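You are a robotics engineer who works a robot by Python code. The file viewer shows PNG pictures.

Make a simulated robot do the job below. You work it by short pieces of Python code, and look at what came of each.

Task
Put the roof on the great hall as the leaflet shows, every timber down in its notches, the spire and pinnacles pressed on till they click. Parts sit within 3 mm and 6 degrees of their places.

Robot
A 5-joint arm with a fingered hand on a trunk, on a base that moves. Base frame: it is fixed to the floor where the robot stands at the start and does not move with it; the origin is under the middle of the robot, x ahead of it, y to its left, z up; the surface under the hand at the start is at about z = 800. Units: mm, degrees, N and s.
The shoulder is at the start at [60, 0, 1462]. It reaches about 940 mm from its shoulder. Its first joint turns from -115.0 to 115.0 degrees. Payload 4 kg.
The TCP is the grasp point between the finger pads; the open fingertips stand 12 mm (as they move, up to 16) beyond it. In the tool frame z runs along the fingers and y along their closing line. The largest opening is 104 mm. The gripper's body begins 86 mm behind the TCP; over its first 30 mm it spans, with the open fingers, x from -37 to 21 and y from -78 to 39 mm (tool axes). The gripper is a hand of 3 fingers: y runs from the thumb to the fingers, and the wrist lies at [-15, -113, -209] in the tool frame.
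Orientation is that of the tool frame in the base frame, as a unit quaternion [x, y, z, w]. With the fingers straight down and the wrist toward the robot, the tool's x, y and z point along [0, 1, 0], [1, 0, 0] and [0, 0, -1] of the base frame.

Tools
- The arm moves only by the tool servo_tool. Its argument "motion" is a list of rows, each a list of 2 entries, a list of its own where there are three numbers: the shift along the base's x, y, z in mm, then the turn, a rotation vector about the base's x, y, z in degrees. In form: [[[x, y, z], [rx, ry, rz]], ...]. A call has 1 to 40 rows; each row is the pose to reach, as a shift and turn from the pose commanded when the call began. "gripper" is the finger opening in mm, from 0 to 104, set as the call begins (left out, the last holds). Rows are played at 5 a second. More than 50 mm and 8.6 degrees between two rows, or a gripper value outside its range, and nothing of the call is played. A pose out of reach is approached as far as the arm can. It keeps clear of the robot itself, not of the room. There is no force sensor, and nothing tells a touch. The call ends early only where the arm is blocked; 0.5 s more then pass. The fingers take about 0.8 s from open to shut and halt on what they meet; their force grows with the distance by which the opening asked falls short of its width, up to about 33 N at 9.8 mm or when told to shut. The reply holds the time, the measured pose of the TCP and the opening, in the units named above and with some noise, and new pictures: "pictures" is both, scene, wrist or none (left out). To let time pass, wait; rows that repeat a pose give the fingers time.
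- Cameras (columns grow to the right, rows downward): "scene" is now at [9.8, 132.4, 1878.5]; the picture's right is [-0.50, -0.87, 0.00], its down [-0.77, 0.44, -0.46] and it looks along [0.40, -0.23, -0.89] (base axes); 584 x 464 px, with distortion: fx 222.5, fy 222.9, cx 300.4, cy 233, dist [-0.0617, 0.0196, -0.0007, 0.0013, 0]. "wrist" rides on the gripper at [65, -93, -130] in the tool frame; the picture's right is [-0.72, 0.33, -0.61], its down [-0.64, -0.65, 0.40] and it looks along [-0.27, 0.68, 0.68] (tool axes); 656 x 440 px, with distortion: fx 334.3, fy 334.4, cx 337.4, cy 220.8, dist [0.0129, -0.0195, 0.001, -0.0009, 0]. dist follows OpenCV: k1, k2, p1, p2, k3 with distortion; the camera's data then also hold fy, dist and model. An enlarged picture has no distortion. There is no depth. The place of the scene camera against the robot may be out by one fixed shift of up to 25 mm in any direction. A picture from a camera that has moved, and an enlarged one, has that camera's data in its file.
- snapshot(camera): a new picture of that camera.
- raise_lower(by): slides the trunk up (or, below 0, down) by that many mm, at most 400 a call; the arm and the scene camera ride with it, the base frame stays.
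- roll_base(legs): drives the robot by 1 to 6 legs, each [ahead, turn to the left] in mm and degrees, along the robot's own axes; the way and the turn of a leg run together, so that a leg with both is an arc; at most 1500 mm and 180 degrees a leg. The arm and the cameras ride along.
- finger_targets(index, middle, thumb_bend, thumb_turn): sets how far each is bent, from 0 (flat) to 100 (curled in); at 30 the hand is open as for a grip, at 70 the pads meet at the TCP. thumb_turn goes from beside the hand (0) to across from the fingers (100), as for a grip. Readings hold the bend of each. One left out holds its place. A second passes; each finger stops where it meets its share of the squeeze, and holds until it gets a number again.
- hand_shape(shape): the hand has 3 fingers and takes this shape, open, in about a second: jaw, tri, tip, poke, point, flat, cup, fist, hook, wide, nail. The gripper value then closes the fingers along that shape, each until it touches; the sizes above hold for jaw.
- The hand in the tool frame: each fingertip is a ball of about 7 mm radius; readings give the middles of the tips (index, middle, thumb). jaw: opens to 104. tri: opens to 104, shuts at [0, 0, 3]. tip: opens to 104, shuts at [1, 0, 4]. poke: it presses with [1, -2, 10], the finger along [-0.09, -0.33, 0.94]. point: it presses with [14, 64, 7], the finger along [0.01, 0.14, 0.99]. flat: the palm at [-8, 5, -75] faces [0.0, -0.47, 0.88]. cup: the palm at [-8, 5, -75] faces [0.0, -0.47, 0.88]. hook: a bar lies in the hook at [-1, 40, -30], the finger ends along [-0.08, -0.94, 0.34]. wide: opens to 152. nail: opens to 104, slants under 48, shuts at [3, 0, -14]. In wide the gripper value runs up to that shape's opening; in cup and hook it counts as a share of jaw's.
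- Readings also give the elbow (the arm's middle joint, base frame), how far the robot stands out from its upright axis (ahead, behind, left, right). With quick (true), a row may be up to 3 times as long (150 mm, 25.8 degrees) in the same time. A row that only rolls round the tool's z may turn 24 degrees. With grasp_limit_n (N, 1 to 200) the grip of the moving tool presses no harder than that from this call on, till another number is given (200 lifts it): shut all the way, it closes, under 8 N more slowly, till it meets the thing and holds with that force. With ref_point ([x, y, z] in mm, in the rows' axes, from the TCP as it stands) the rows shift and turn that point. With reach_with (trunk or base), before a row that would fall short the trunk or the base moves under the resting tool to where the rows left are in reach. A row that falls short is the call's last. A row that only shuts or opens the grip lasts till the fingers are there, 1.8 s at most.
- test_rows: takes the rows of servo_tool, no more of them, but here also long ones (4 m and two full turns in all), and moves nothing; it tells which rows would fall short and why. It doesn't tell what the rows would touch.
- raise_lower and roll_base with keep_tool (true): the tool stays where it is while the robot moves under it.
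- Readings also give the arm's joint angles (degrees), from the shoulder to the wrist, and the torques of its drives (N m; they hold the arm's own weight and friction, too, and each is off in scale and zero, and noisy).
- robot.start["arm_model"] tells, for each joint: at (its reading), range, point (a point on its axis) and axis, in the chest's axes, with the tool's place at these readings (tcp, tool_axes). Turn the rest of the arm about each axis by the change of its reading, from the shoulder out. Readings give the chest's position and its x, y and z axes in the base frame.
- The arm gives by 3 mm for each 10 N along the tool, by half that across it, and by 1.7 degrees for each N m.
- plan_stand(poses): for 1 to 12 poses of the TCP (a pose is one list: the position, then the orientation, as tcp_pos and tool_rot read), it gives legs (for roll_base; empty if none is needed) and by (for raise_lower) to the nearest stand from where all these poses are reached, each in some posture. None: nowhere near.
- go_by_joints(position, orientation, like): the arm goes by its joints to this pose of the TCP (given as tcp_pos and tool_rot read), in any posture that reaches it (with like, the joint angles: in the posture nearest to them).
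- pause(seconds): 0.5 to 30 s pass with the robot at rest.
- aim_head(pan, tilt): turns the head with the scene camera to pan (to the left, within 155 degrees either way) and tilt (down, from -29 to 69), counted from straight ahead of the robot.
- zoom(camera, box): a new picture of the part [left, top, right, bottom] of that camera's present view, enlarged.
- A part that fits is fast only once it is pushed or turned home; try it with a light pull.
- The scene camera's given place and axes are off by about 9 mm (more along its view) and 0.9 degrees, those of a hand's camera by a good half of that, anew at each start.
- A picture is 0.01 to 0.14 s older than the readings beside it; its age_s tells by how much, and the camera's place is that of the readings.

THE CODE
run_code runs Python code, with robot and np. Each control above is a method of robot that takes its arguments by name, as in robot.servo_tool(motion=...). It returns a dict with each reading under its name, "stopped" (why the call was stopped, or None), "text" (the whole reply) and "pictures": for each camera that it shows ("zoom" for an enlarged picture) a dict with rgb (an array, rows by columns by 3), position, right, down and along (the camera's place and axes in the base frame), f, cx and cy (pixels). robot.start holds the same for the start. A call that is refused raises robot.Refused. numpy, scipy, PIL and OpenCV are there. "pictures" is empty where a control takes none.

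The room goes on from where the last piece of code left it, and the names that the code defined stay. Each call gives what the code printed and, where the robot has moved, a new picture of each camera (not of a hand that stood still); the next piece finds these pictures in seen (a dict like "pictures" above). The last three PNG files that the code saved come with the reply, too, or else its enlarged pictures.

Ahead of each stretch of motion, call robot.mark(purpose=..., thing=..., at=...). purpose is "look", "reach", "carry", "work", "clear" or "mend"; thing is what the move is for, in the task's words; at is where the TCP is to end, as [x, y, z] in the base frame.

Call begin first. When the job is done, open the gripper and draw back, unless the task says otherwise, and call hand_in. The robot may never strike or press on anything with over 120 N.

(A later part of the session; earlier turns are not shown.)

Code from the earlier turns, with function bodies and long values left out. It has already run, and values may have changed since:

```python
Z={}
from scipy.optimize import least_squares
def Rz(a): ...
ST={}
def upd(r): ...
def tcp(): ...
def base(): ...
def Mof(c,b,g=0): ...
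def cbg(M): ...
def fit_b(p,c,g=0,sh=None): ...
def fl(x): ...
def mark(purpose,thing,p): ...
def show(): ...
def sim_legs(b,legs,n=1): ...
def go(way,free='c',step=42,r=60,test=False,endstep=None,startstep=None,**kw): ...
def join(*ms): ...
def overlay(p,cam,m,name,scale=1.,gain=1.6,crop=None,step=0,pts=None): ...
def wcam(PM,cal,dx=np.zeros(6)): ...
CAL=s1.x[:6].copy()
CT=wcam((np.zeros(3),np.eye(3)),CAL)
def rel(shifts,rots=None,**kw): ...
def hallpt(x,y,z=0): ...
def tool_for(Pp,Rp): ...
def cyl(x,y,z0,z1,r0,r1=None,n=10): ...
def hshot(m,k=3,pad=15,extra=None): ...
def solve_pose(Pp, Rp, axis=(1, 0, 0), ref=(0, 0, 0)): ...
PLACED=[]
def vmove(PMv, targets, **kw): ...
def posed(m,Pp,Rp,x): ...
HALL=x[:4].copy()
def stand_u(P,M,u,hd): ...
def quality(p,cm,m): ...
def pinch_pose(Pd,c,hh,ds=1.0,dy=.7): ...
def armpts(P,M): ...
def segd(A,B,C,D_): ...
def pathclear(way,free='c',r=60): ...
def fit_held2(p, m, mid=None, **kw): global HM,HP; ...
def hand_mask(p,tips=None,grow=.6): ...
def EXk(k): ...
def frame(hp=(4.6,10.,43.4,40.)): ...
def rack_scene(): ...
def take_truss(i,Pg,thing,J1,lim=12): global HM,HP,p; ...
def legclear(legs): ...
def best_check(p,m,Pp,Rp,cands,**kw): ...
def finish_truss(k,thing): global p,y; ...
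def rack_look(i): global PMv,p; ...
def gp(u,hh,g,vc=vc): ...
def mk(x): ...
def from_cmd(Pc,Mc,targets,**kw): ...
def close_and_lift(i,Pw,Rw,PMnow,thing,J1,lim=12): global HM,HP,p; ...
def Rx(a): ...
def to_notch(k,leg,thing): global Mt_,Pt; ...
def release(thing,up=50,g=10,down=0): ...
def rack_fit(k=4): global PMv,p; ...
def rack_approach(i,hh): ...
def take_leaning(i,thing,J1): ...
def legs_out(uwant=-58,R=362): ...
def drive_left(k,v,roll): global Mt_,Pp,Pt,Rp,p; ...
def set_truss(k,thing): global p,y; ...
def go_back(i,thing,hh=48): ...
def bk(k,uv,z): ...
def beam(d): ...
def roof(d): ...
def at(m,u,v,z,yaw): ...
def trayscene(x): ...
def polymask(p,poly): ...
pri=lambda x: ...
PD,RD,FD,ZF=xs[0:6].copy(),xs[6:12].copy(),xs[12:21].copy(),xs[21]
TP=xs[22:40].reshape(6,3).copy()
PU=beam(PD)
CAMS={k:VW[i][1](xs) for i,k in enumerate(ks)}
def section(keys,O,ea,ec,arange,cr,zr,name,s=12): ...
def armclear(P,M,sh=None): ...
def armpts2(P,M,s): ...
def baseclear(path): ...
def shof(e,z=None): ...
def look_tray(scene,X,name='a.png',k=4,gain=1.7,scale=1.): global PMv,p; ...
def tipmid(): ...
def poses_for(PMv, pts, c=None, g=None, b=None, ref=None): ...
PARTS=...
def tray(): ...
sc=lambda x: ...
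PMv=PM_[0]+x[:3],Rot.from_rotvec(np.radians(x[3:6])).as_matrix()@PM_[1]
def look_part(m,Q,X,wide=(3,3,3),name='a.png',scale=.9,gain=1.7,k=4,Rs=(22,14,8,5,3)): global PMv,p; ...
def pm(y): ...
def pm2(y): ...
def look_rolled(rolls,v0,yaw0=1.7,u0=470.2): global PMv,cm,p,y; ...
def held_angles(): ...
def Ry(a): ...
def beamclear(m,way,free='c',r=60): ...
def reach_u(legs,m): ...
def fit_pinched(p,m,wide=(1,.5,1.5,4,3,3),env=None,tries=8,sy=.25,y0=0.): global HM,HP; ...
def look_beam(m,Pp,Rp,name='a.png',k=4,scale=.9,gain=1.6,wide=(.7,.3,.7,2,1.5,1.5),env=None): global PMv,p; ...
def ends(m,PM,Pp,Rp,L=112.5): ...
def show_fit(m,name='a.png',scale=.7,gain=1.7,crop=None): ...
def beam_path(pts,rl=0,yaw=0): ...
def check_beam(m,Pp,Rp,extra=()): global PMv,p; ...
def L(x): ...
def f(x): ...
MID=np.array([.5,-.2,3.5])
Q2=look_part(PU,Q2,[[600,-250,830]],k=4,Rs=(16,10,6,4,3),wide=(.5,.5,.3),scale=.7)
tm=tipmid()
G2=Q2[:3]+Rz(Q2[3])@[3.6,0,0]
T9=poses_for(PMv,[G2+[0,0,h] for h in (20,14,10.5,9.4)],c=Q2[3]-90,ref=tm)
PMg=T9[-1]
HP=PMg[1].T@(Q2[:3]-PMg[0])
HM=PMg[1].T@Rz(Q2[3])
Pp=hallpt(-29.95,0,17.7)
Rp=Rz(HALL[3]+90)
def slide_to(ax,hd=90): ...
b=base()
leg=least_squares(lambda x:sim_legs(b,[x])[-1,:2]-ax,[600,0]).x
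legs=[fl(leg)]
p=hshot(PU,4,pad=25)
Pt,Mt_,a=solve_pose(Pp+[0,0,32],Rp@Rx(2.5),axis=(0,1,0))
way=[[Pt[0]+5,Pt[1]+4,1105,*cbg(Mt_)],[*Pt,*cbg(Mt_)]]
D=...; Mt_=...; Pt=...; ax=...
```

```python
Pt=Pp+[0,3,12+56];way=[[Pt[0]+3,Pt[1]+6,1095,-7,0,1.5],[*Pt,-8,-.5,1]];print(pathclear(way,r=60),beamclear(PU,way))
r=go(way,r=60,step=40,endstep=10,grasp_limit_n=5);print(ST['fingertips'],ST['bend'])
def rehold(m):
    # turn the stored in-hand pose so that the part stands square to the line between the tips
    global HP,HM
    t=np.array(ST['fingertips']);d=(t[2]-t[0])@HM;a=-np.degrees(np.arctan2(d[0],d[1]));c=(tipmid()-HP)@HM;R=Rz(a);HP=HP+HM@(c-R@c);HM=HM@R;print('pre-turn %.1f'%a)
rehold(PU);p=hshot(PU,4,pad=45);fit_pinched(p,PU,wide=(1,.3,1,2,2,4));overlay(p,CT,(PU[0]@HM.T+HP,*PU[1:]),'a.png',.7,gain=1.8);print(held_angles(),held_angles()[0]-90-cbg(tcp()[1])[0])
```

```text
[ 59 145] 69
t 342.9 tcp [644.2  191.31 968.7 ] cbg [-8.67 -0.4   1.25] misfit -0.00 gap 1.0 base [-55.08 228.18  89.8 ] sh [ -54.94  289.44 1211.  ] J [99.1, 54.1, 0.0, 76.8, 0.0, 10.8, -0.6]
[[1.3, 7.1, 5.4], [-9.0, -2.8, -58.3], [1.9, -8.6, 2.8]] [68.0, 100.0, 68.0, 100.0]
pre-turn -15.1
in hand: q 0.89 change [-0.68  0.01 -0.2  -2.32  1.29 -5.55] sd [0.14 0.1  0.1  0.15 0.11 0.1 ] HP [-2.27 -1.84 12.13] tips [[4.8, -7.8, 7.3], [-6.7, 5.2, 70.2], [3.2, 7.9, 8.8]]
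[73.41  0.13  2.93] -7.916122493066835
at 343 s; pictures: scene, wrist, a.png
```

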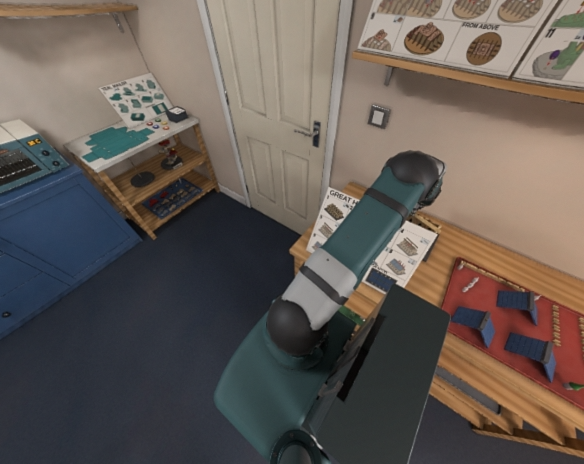

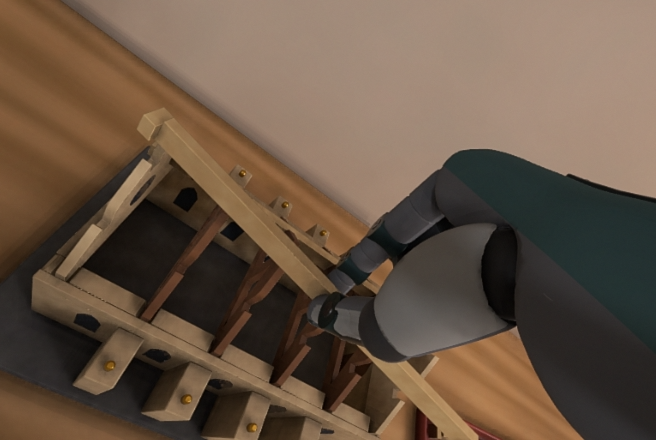

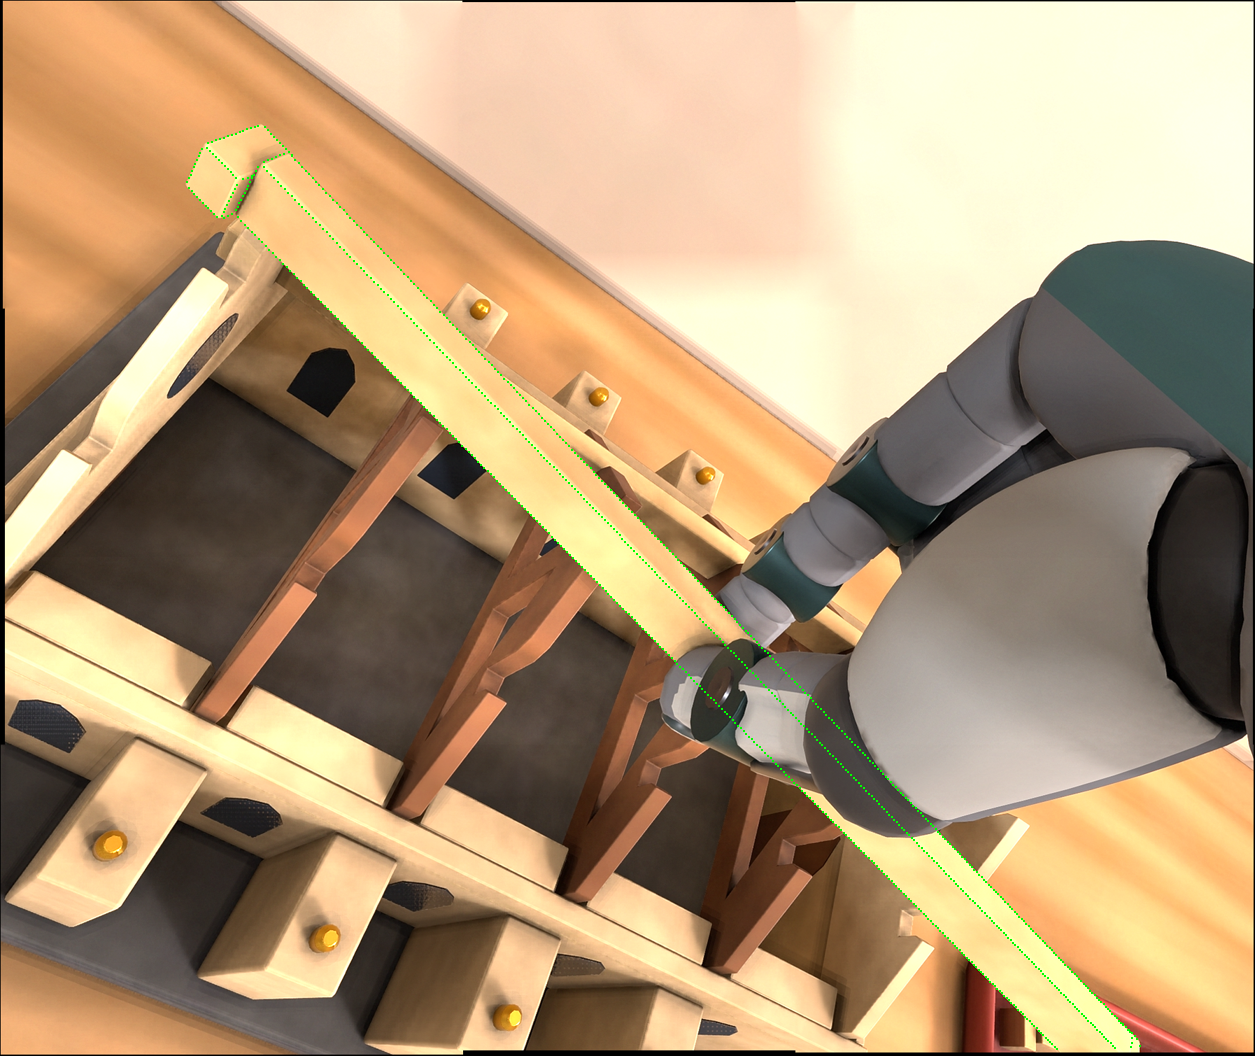

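```python
def quick_yaw(m):
    # yaw of the held beam from the plain wrist picture
    global p
    p=hshot(m,2,pad=70);best=None;c=(tipmid()-HP)@HM;keep=(HP.copy(),HM.copy())
    sc=lambda x:(((m[0]-c)@Rz(x[0]).T+c)@HM.T+HP,m[1],m[2])
    A=np.arange(-20,20.1,.4);q=[quality(p,CT,sc([a])) for a in A];a=A[int(np.argmax(q))];return a,max(q)
def turn_held(a):
    global HP,HM
    c=(tipmid()-HP)@HM;R=Rz(a);HP=HP+HM@(c-R@c);HM=HM@R
def relyaw(): return held_angles()[0]-90-cbg(tcp()[1])[0]
for i in range(2):
    r=upd(robot.pause(seconds=1.5));a,q=quick_yaw(PU);turn_held(a);print(ST['t'],ST['fingertips'],ST['bend'],ST['finger_gap'],round(a,1),round(q,2),'rel yaw %.1f'%relyaw())
    fit_pinched(p,PU,wide=None,tries=2);print('rel yaw %.1f'%relyaw())
overlay(p,CT,(PU[0]@HM.T+HP,*PU[1:]),'a.png',1,gain=1.8)
```

```text
344.4 [[1.5, 7.1, 4.4], [-9.2, -2.7, -56.3], [-0.9, -10.0, 3.6]] [68.0, 100.0, 68.0, 100.0] 1.1 8.0 0.64 rel yaw 0.1
in hand: q 0.88 change [-1.19 -0.02  0.62 -0.04 -0.08 -0.12] sd [0.19 0.12 0.16 0.41 0.16 0.12] HP [-3.41 -1.97 11.52] tips [[5.0, -8.5, 7.7], [-4.9, 5.6, 67.7], [2.6, 8.6, 7.3]]
rel yaw -0.0
345.9 [[1.5, 7.1, 4.4], [-9.2, -2.7, -56.3], [-0.9, -10.0, 3.6]] [68.0, 100.0, 68.0, 100.0] 1.1 -0.0 0.89 rel yaw -0.0
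in hand: q 0.89 change [-0.03 -0.01  0.03  0.02  0.02 -0.01] sd [0.19 0.12 0.16 0.41 0.16 0.12] HP [-3.44 -1.98 11.49] tips [[5.0, -8.5, 7.7], [-4.9, 5.6, 67.6], [2.6, 8.6, 7.3]]
rel yaw -0.0
at 346 s; pictures: scene, wrist, a.png
```

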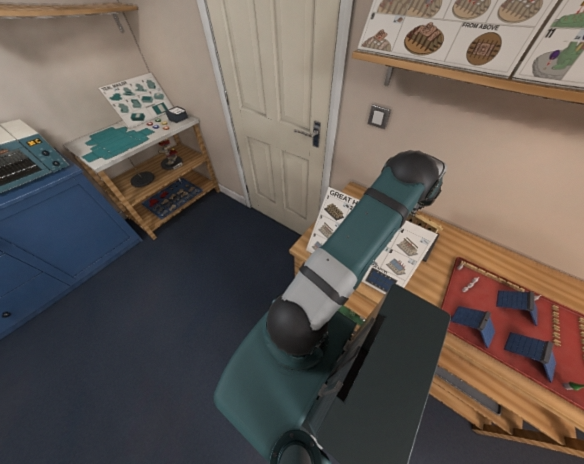

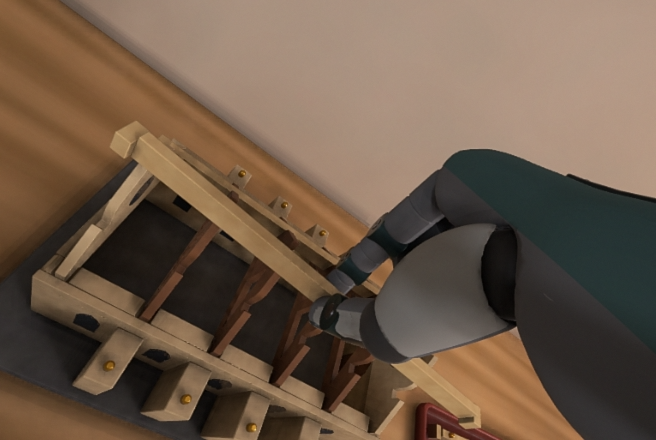

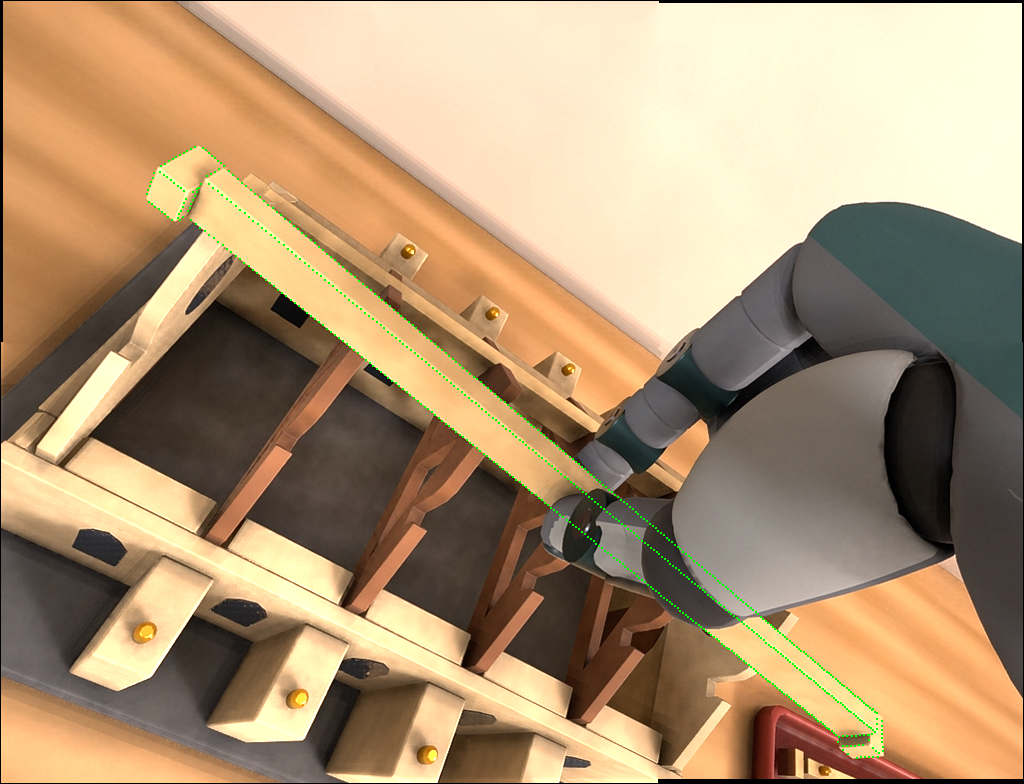

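```python
Pt,Mt_,a=solve_pose(Pp+[0,0,33],Rp@Rx(2),axis=(0,1,0));print(Pt,cbg(Mt_),'pitch',a,armclear(Pt-[0,0,33],Mt_))
way=[[*(Pt+[0,0,16]),*cbg(Mt_)],[*Pt,*cbg(Mt_)]];r=go(way,r=8,step=18,endstep=8)
d=look_beam(PU,Pp,Rp,scale=.7,wide=None)
```

```text
[646.42 192.5  945.71] [-2.18 -5.16  2.12] pitch 4.429554266040953 [20, 272]
t 347.1 tcp [646.53 192.27 946.7 ] cbg [-1.84 -5.44  1.98] misfit -0.03 gap 1.1 base [-55.08 228.18  89.8 ] sh [ -54.97  289.54 1210.99] J [98.6, 56.6, 0.0, 76.4, 0.0, 7.7, -8.5]
in hand: q 0.83 change [ 0.11 -0.01  0.04  0.15  0.    0.18] sd [0.1  0.09 0.12 0.16 0.09 0.07] HP [-3.33 -1.99 11.45] tips [[4.9, -8.6, 7.6], [-5.0, 5.8, 67.6], [2.5, 8.6, 7.2]]
fit: [(2076, 2128, 0.83)]
tool corr [ 0.62  0.2  -0.04  0.32 -0.12 -0.04] sd [0.04 0.02 0.03 0.02 0.03 0.01]
part - place (part axes): shift [-0.45 -0.87 33.24] turn [2.22 4.38 0.41]
ends (left,right) - place: [[-0.78, 0.11, 24.67], [-0.12, -1.85, 41.81]]
at 347 s; pictures: scene, wrist, a.png
```

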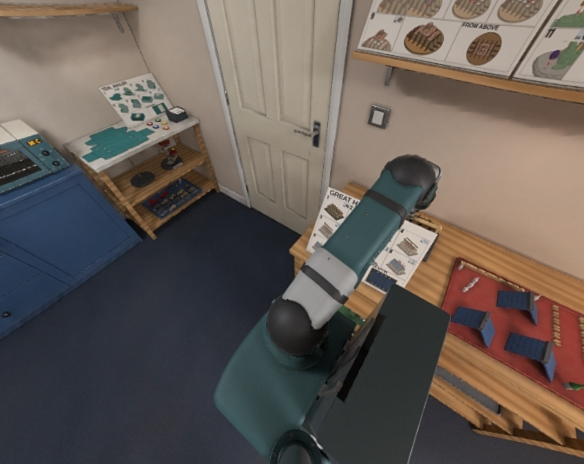

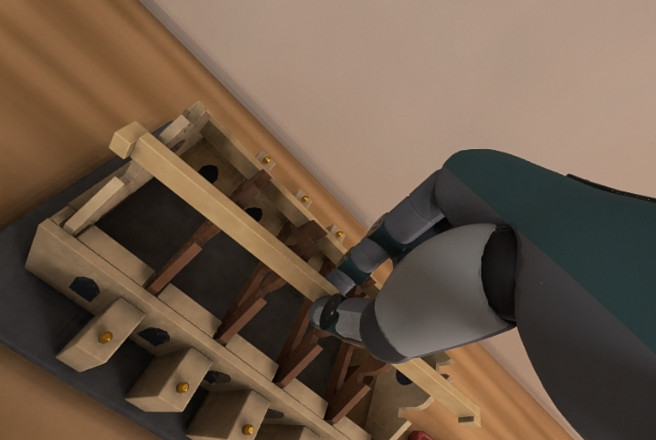

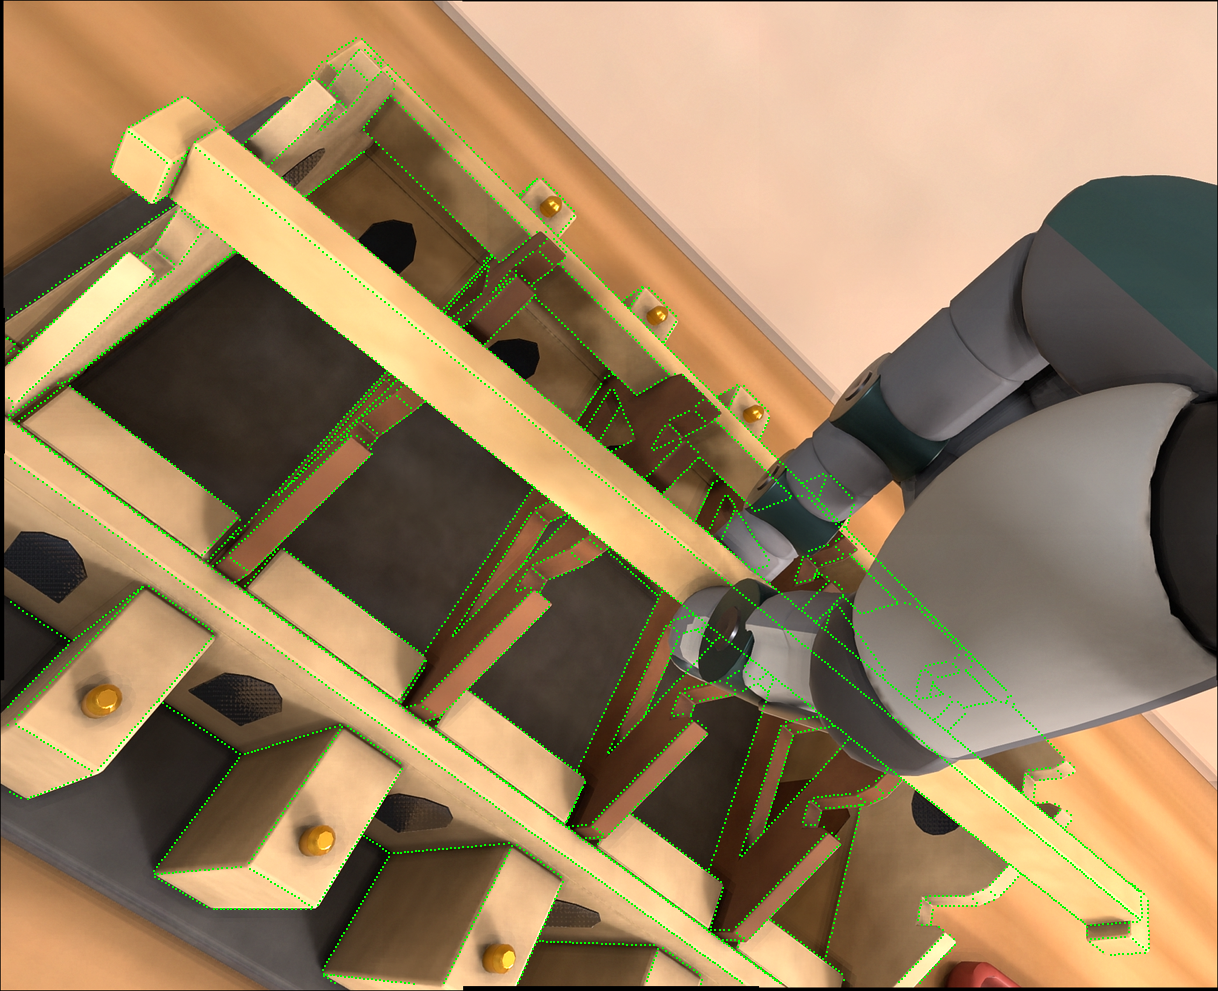

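```python
TB,a=beam_path([(1.2,.3,29),(1.2,.3,25),(1.2,.3,22),(.3,.3,19),(-.2,.3,15),(-.2,.3,12)],rl=1.6);print(armclear(*TB[-1]))
r=vmove(PMv,TB);print(ST['joint torques'])
d=look_beam(PU,Pp,Rp,scale=.7,wide=None)
```

```text
pitch 4.39 misfit offset 0.35
[26, 266]
t 348.9 tcp [645.42 192.17 925.5 ] cbg [-2.31 -5.06  2.27] misfit 0.08 gap 1.2 base [-55.08 228.18  89.8 ] sh [ -55.26  289.46 1211.  ] J [98.7, 58.7, 0.0, 76.3, 0.0, 5.3, -8.0]
[1.13, -18.04, -0.2, -6.19, -0.02, -0.46, -0.2]
in hand: q 0.87 change [-0.25  0.15 -0.03  0.76 -2.4   0.37] sd [0.09 0.09 0.11 0.15 0.08 0.06] HP [-3.26 -2.24 11.61] tips [[5.1, -8.7, 7.7], [-2.2, 6.5, 67.8], [2.8, 8.4, 7.2]]
fit: [(2033, 2095, 0.83)]
tool corr [ 0.79  0.1  -2.09  0.17 -0.12  0.03] sd [0.02 0.02 0.03 0.02 0.03 0.01]
part - place (part axes): shift [-0.49  0.54 11.13] turn [2.69 1.83 0.41]
ends (left,right) - place: [[-0.55, 1.43, 7.56], [-0.43, -0.35, 14.7]]
at 349 s; pictures: scene, wrist, a.png
```

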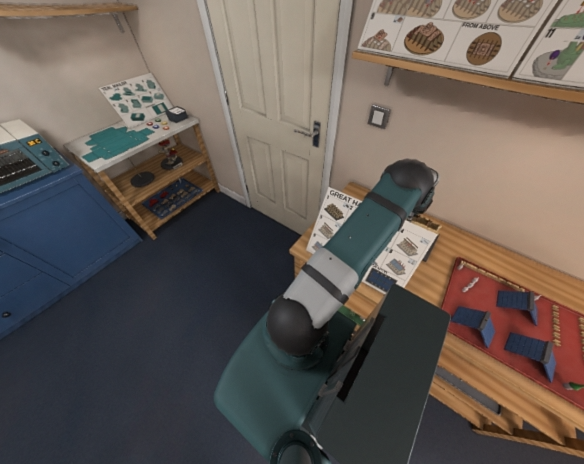

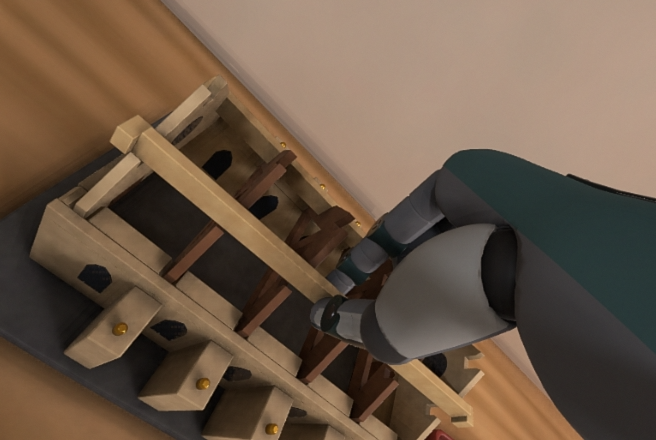

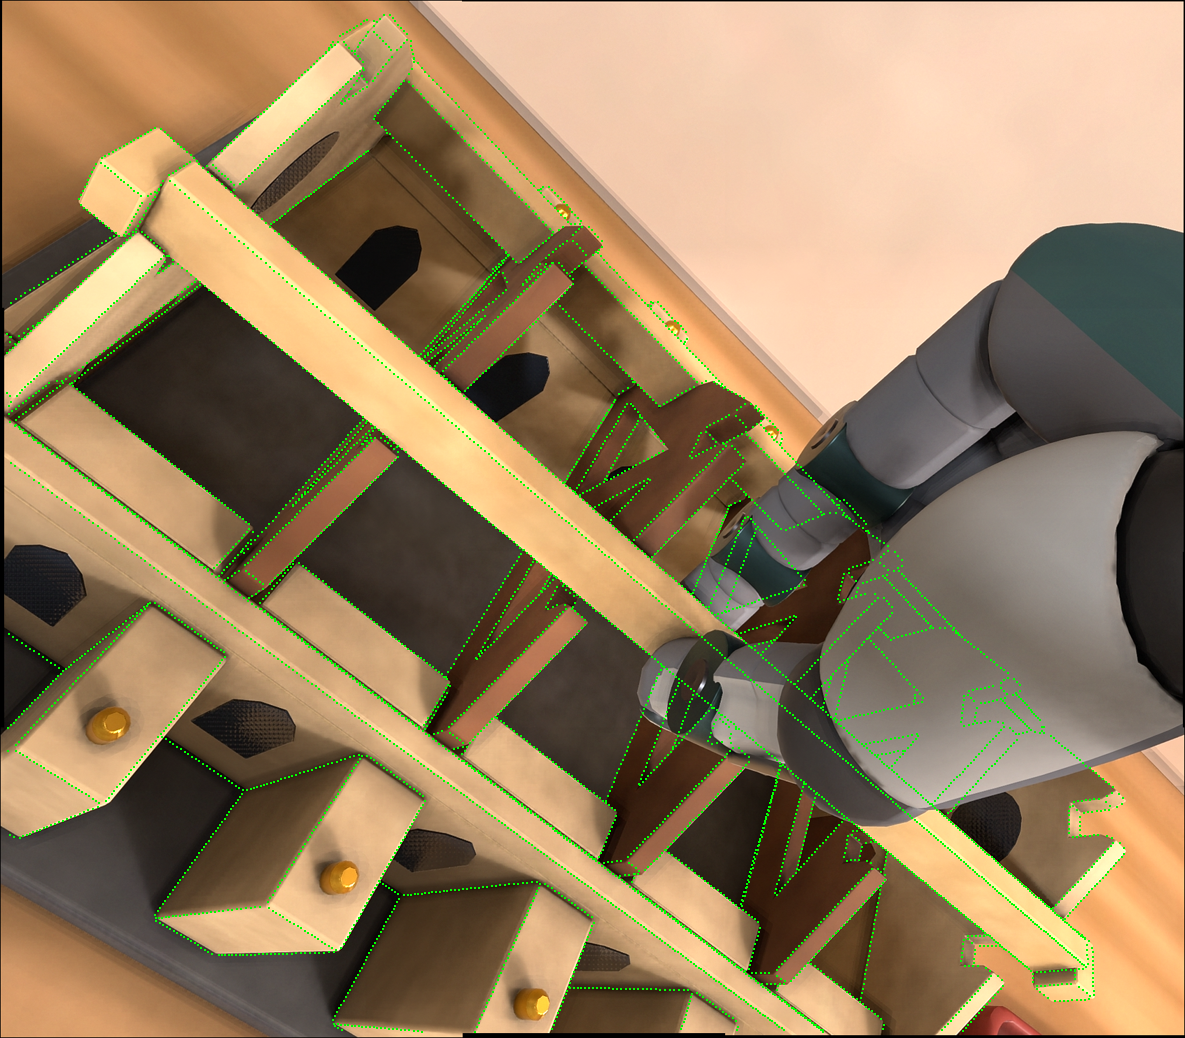

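```python
TB,a=beam_path([(-.3,-.4,11.2),(-.3,-.4,9.5),(-.3,-.2,7),(-.3,0,4.5),(-.3,0,2),(-.3,0,.6)],rl=1.0,yaw=-.1);print(armclear(*TB[-1]))
r=vmove(PMv,TB);print(ST['joint torques'])
d=look_beam(PU,Pp,Rp,scale=.7,wide=None)
```

```text
pitch 1.78 misfit offset 0.17
[13, 276]
t 350.5 tcp [645.08 193.01 913.9 ] cbg [-2.66 -4.77  4.05] misfit 0.32 gap 1.2 base [-55.08 228.18  89.8 ] sh [ -55.04  289.41 1211.  ] J [98.7, 59.6, 0.0, 77.6, 0.0, 1.4, -7.4]
[1.2, -18.02, -0.24, -6.05, -0.02, -0.44, -0.18]
in hand: q 0.82 change [ 0.09  0.15 -0.01  0.06 -1.68  0.33] sd [0.08 0.09 0.11 0.16 0.08 0.06] HP [-2.95 -2.23 11.72] tips [[5.0, -8.7, 7.7], [-0.5, 6.6, 68.0], [2.8, 8.4, 7.2]]
fit: [(1977, 2126, 0.78)]
tool corr [ 0.75 -0.32 -0.13  0.21 -0.14 -0.07] sd [0.02 0.01 0.03 0.02 0.03 0.01]
part - place (part axes): shift [0.18 0.27 0.31] turn [ 1.   -0.12  0.26]
ends (left,right) - place: [[0.17, 0.78, 0.54], [0.18, -0.24, 0.08]]
at 351 s; pictures: scene, wrist, a.png
```

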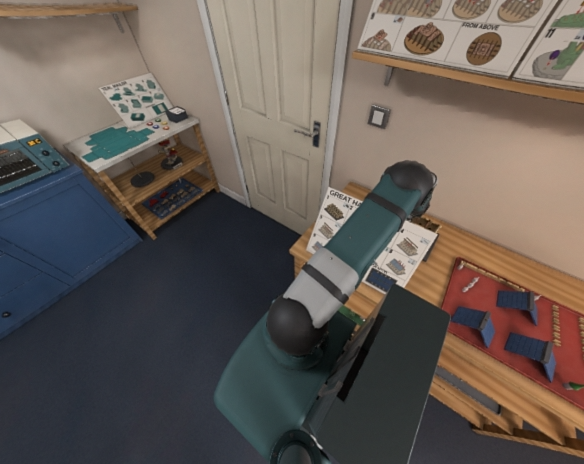

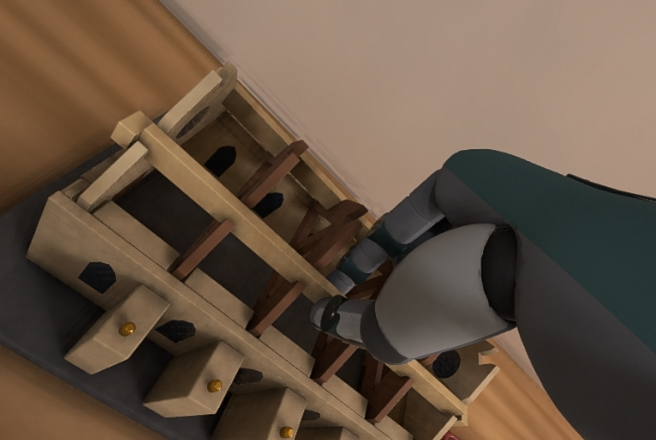

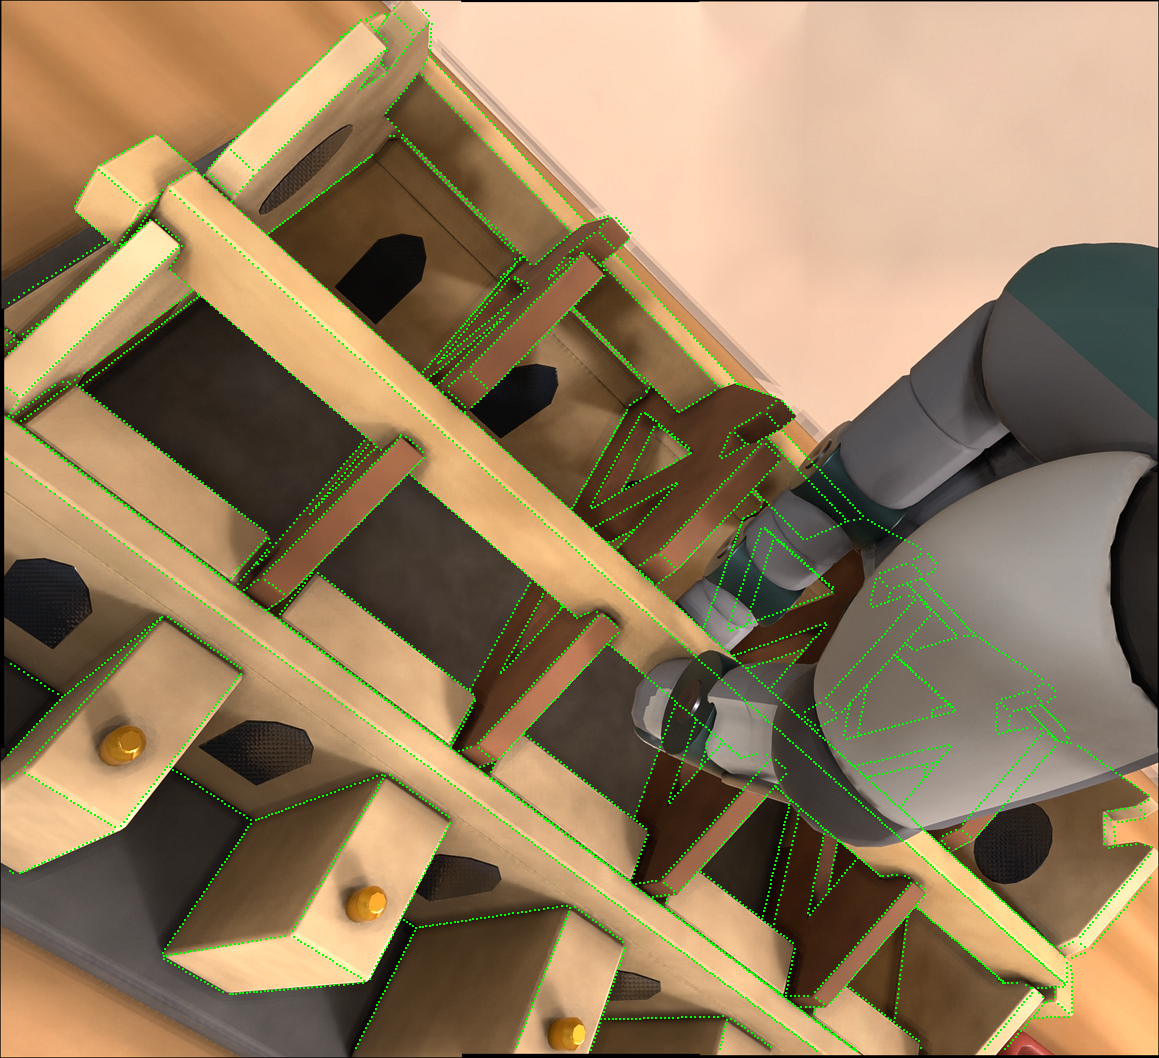

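```python
mark('clear','second purlin',tcp()[0]+[0,0,55])
r=rel([[0,0,0],[0,0,0],[0,0,4],[0,1,18],[1,3,40],[2,4,55]],gripper=10)
y=check_beam(PU,Pp,Rp)
```

```text
t 353.4 tcp [645.09 198.2  969.1 ] cbg [-2.58 -4.66  4.27] misfit 0.11 gap 12.1 base [-55.08 228.18  89.8 ] sh [ -54.94  289.44 1211.  ] J [98.3, 53.2, 0.0, 79.6, 0.0, 5.7, -7.1]
fit: [(1911, 1973, 0.78)]
fit: [(666, 666, 0.12)]
tool corr [ 1.4  -1.46 -0.11  0.26  0.16 -0.04] | part - place: shift [0.4  0.41 0.49] turn [-0.61 -0.27  0.29] sd [0.1  0.16 0.31 0.16 0.2  0.11]
ends z 1.0114932000838068 -0.026012357750265835
at 353 s; pictures: scene, wrist, a.png
```

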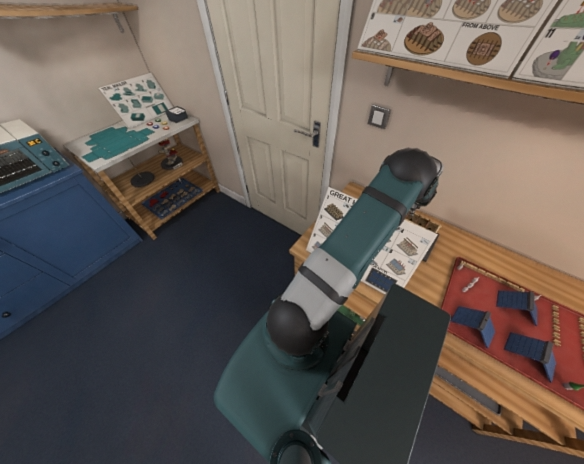

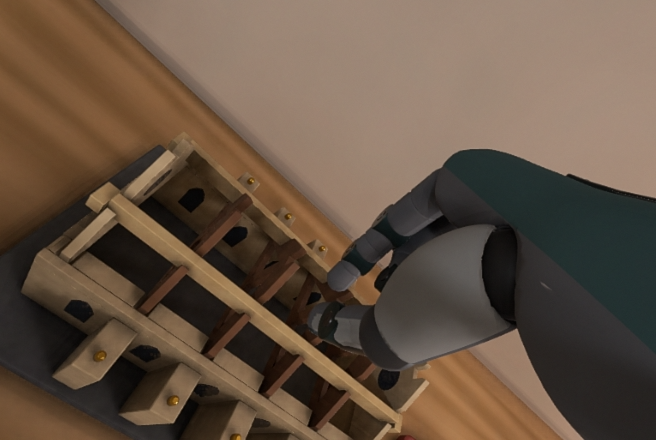

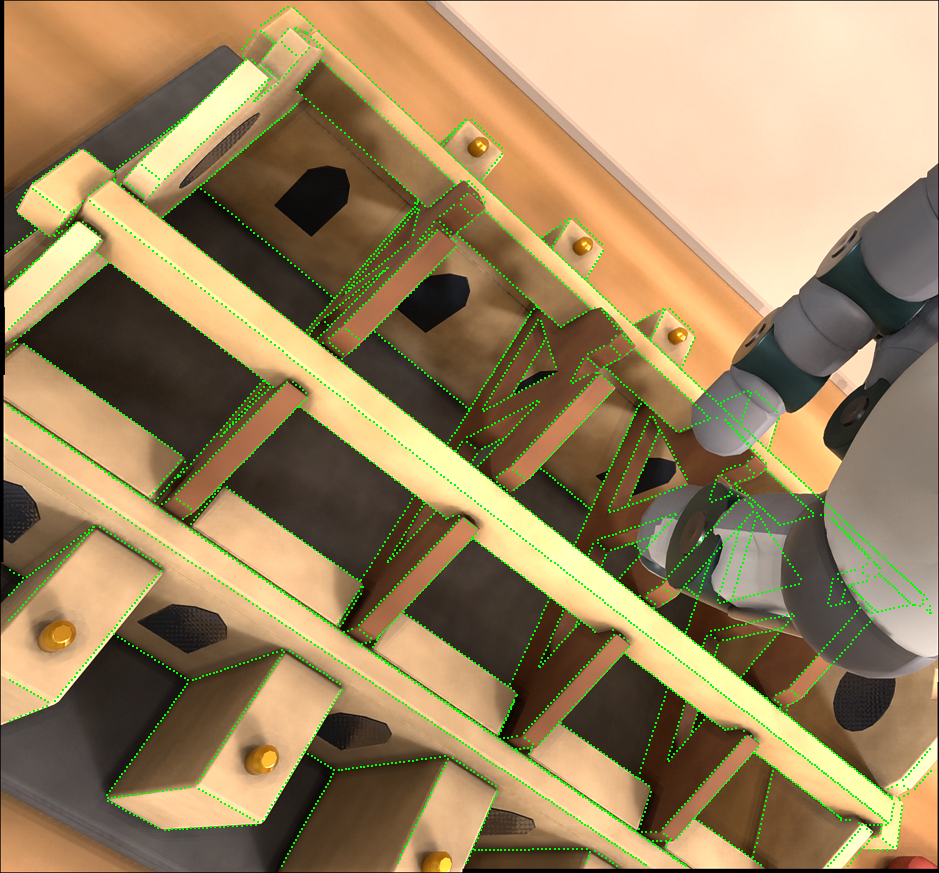

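```python
PLACED.append(posed(PU,Pp,Rp,np.array([.3,.2,.1,0,0,.1])))
RB=join(beam(RD),*[cyl(x,0,RD[4],RD[4]+5,2.5,2.2) for x in(-104,-56,-24,24,56,104)])
Q3=np.r_[TP[2,:2],ZF,TP[2,2]];del PARTS['rb']
Mg=Mof(Q3[3]-90,0,2.5);G3=Q3[:3]+Rz(Q3[3])@[2.5,0,0];Pg=G3+[0,0,10]-Mg@MID;ax,D=stand_u(Pg,Mg,-55,90);mark('reach','ridge beam',Pg)
b=base();legs=[fl(least_squares(lambda x:sim_legs(b,[x])[-1,:2]-ax,[-500,0]).x)];print(legs,sim_legs(b,legs)[-1],D,baseclear(sim_legs(b,legs,6)).round(0),legclear(legs))
r=upd(robot.roll_base(legs=legs));show()
b_=fit_b(Pg,Q3[3]-90,2.5);Pa=G3+[0,0,30]-Mof(Q3[3]-90,b_,2.5)@MID
way=[[Pa[0]-2,Pa[1]-5,930,Q3[3]-90,b_,2.5],[*Pa,Q3[3]-90,b_,2.5]];r=go(way,r=45,step=44,endstep=9,gripper=10);print(ST['fingertips'],ST['joint torques'])
Q3=look_part(RB,Q3,[[560,-260,805],[600,-100,830]],k=4,Rs=(16,10,6,4,3),wide=(.7,.7,.3),scale=.7)
```

```text
[[-527.119, 0.418]] [ -55.   -298.94   90.22] 592.7651118310275 [34. 34. 34. 35. 34. 34. 34.] [ 48 241]
t 356.5 tcp [ 648.32 -324.96  969.  ] cbg [-2.26 -4.93  4.22] misfit -0.44 gap 12.1 base [ -55.41 -293.38   90.3 ] sh [ -55.1  -238.67 1210.28] J [98.3, 53.4, 0.0, 79.4, 0.0, 5.8, -7.1]
t 358.7 tcp [ 661.6  -204.84  839.4 ] cbg [1.53 0.13 2.43] misfit 0.23 gap 12.1 base [ -55.37 -293.16   90.3 ] sh [ -55.01 -238.96 1210.3 ] J [88.8, 70.9, 0.0, 68.1, 0.0, 1.5, 0.1]
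[[0.8, 12.6, 4.0], [-9.7, -4.4, -47.4], [-0.6, -12.6, 3.0]] [1.24, -18.93, -0.14, -5.87, -0.01, -0.45, -0.2]
fit: [(485, 486, 0.14)]
corr [ 0.07 -0.44 -0.97  0.01  0.34 -0.01 -0.03  0.15  0.01]
part [ 659.65 -206.1   805.27   91.58] tips in part [[1.5, -14.7, 29.3], [-9.0, 4.2, 80.1], [0.2, 10.5, 29.4]] [1.43 0.11 2.11]
at 359 s; pictures: scene, wrist, a.png
```

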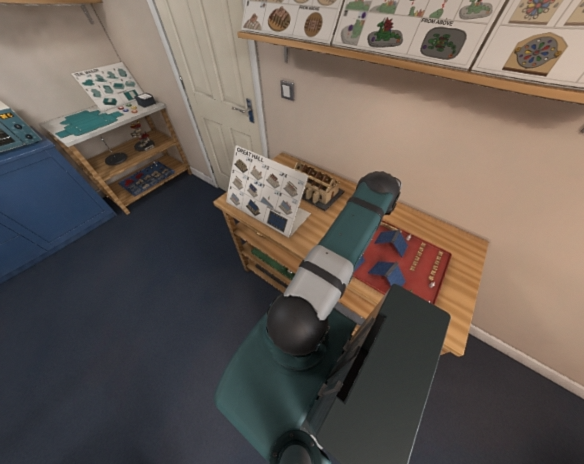

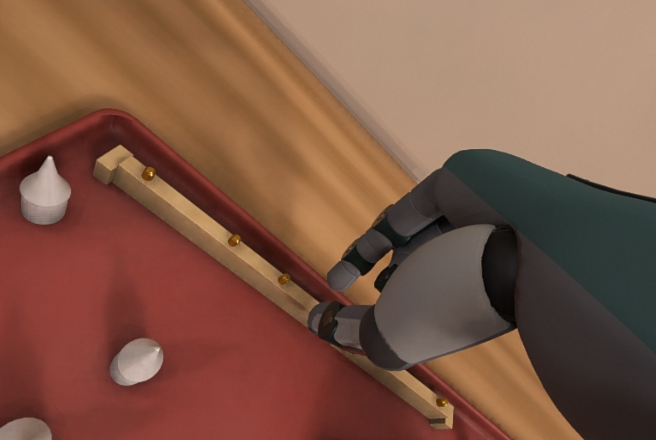

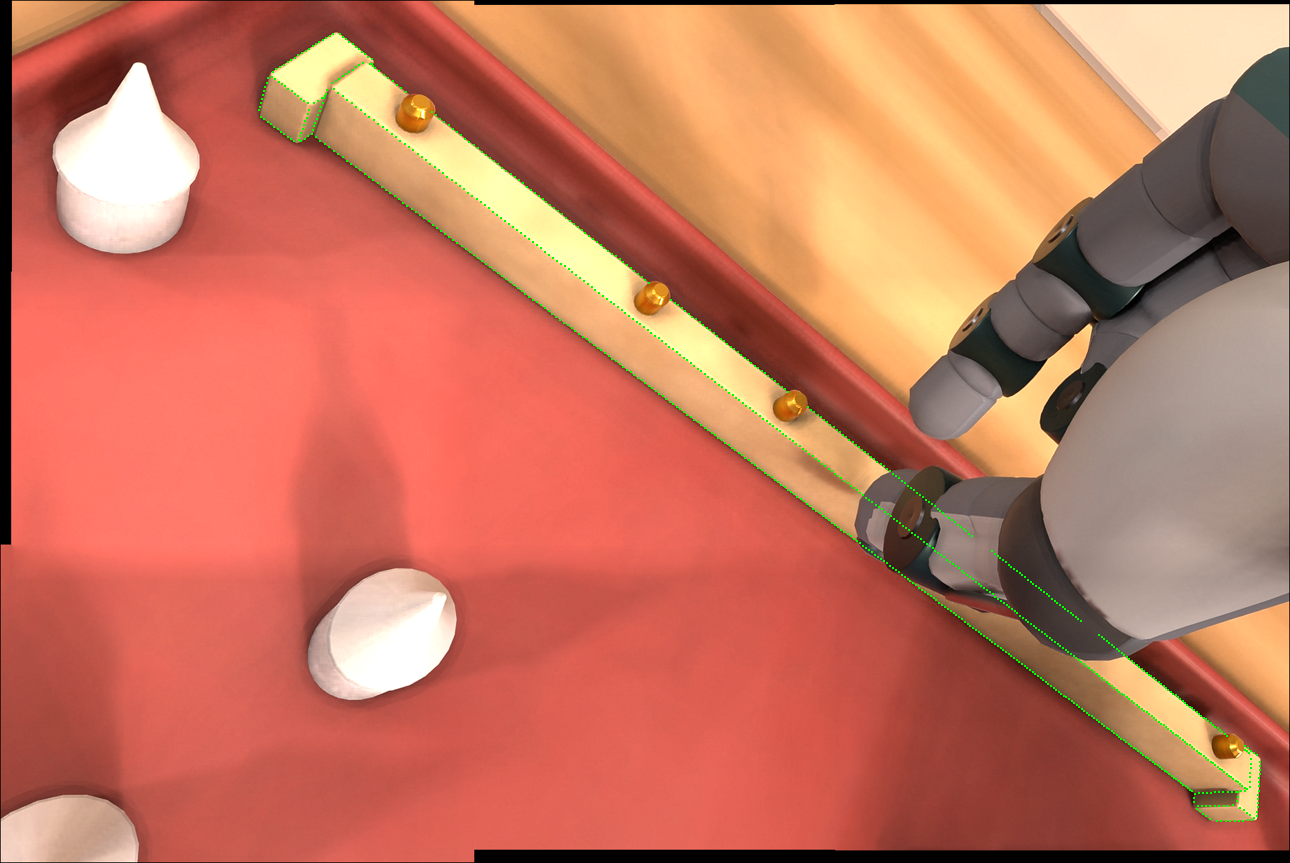

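```python
tm=tipmid();G3=Q3[:3]+Rz(Q3[3])@[2,.7,0];Z['w11']=p;CAMS['w11']=wcam(PMv,CAL)
T9=poses_for(PMv,[G3+[0,0,h] for h in (26,21,15,11,9.8)],c=Q3[3]-90,ref=tm);r=vmove(PMv,T9);print(ST['fingertips'],ST['joint torques'])
Q3=look_part(RB,Q3,[[600,-100,830]],k=4,Rs=(10,6,4,3),wide=(.7,.7,.3),scale=.7)
```

```text
t 360.0 tcp [ 657.83 -203.19  821.2 ] cbg [1.53 0.13 2.43] misfit 0.06 gap 12.1 base [ -55.37 -293.16   90.3 ] sh [ -55.1  -238.99 1210.3 ] J [88.8, 73.2, 0.0, 67.2, 0.0, 0.2, 0.1]
[[0.8, 12.6, 4.0], [-9.7, -4.4, -47.4], [-0.6, -12.6, 3.0]] [1.34, -18.65, -0.06, -6.06, -0.02, -0.52, -0.2]
fit: [(444, 480, 0.23)]
corr [ 0.25  0.29 -0.85 -0.27  0.19 -0.09 -0.08 -0.1   0.09]
part [ 659.56 -206.2   805.27   91.67] tips in part [[3.7, -11.8, 11.7], [-6.6, 7.2, 62.4], [2.4, 13.4, 11.7]] [ 1.44 -0.15  2.22]
at 360 s; pictures: scene, wrist, a.png
```

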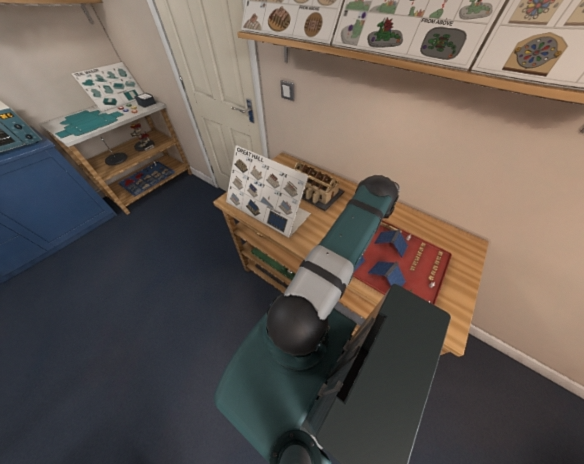

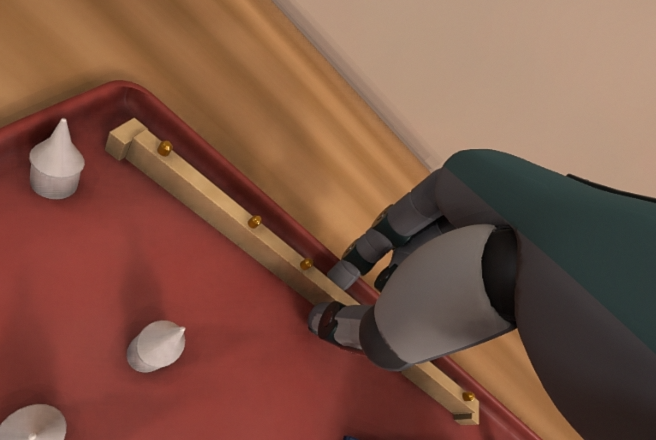

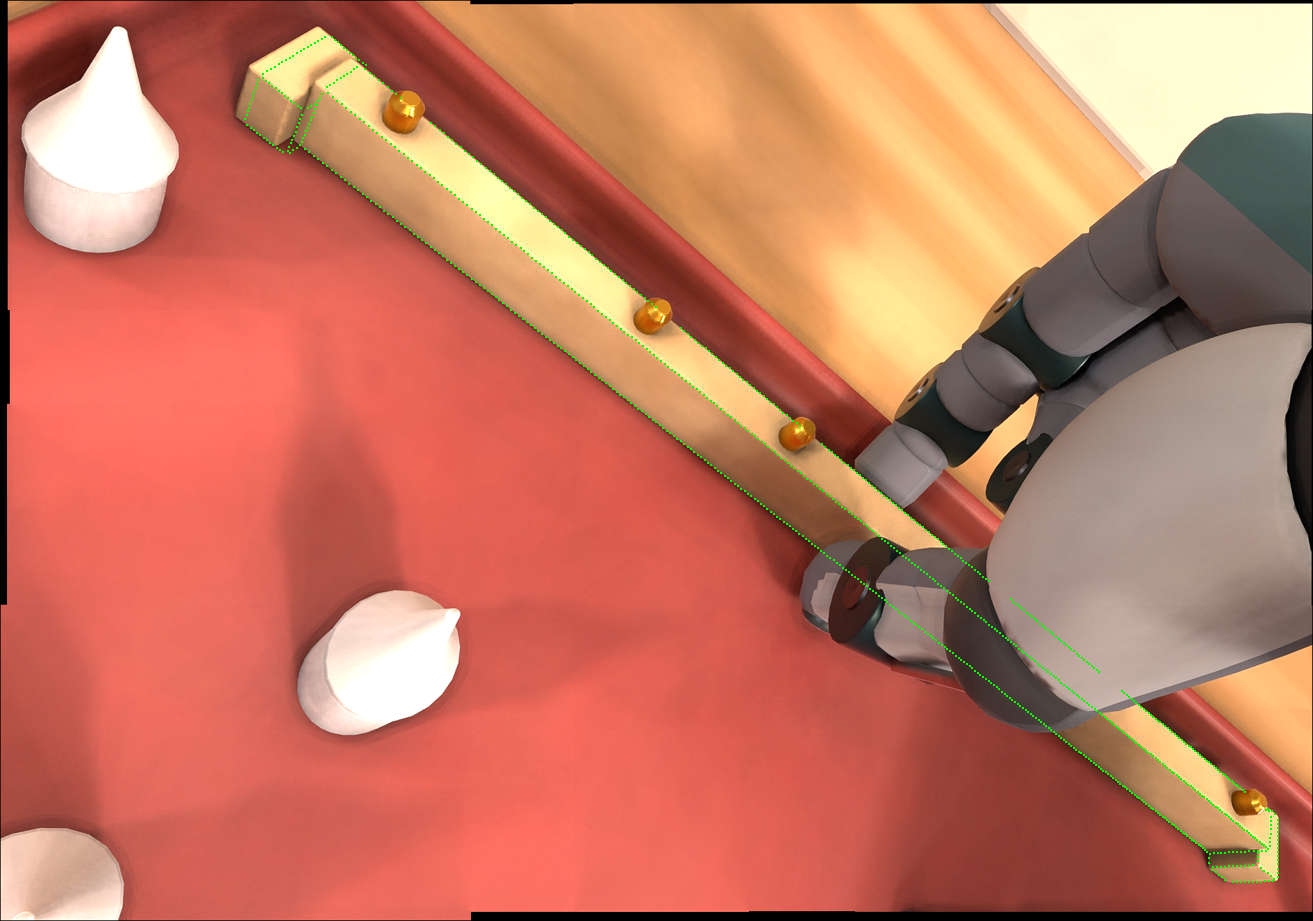

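```python
PMg=T9[-1];HP=PMg[1].T@(Q3[:3]-PMg[0]+[0,0,1]);HM=PMg[1].T@Rz(Q3[3])
Pp=hallpt(0,0,43.6);Rp=Rz(HALL[3]+90);mark('carry','ridge beam',Pp+[0,2,13])
r=rel([[.3,0,-.8]]*4+[[.3,0,2],[0,0,10],[0,0,28],[1,0,58],[3,0,96],[7,0,132],[11,0,158],[14,0,168]],gripper=0,grasp_limit_n=6);print(ST['fingertips'])
p=hshot(RB,4,pad=35);fit_pinched(p,RB,wide=(1,.3,1.5,4,3,6));overlay(p,CT,(RB[0]@HM.T+HP,*RB[1:]),'a.png',.7,gain=1.6);print(held_angles(),relyaw())
```

```text
t 363.3 tcp [ 671.63 -203.93  987.1 ] cbg [1.53 0.13 2.43] misfit 0.17 gap 6.1 base [ -55.37 -293.16   90.3 ] sh [ -55.   -238.97 1210.3 ] J [88.8, 54.8, 0.0, 72.2, 0.0, 13.5, 0.1]
[[0.2, 8.9, 4.0], [-7.5, -1.7, -58.1], [0.5, -10.3, 2.4]]
in hand: q 0.78 change [ 1.   -0.26 -0.23  1.08  0.21  1.41] sd [0.11 0.08 0.12 0.13 0.09 0.07] HP [-1.02 -0.9  12.49] tips [[1.0, -9.3, 9.0], [-6.5, 4.9, 70.4], [1.8, 9.9, 9.6]]
[93.04 -0.01  0.76] 1.511539246139064
at 363 s; pictures: scene, wrist, a.png
```

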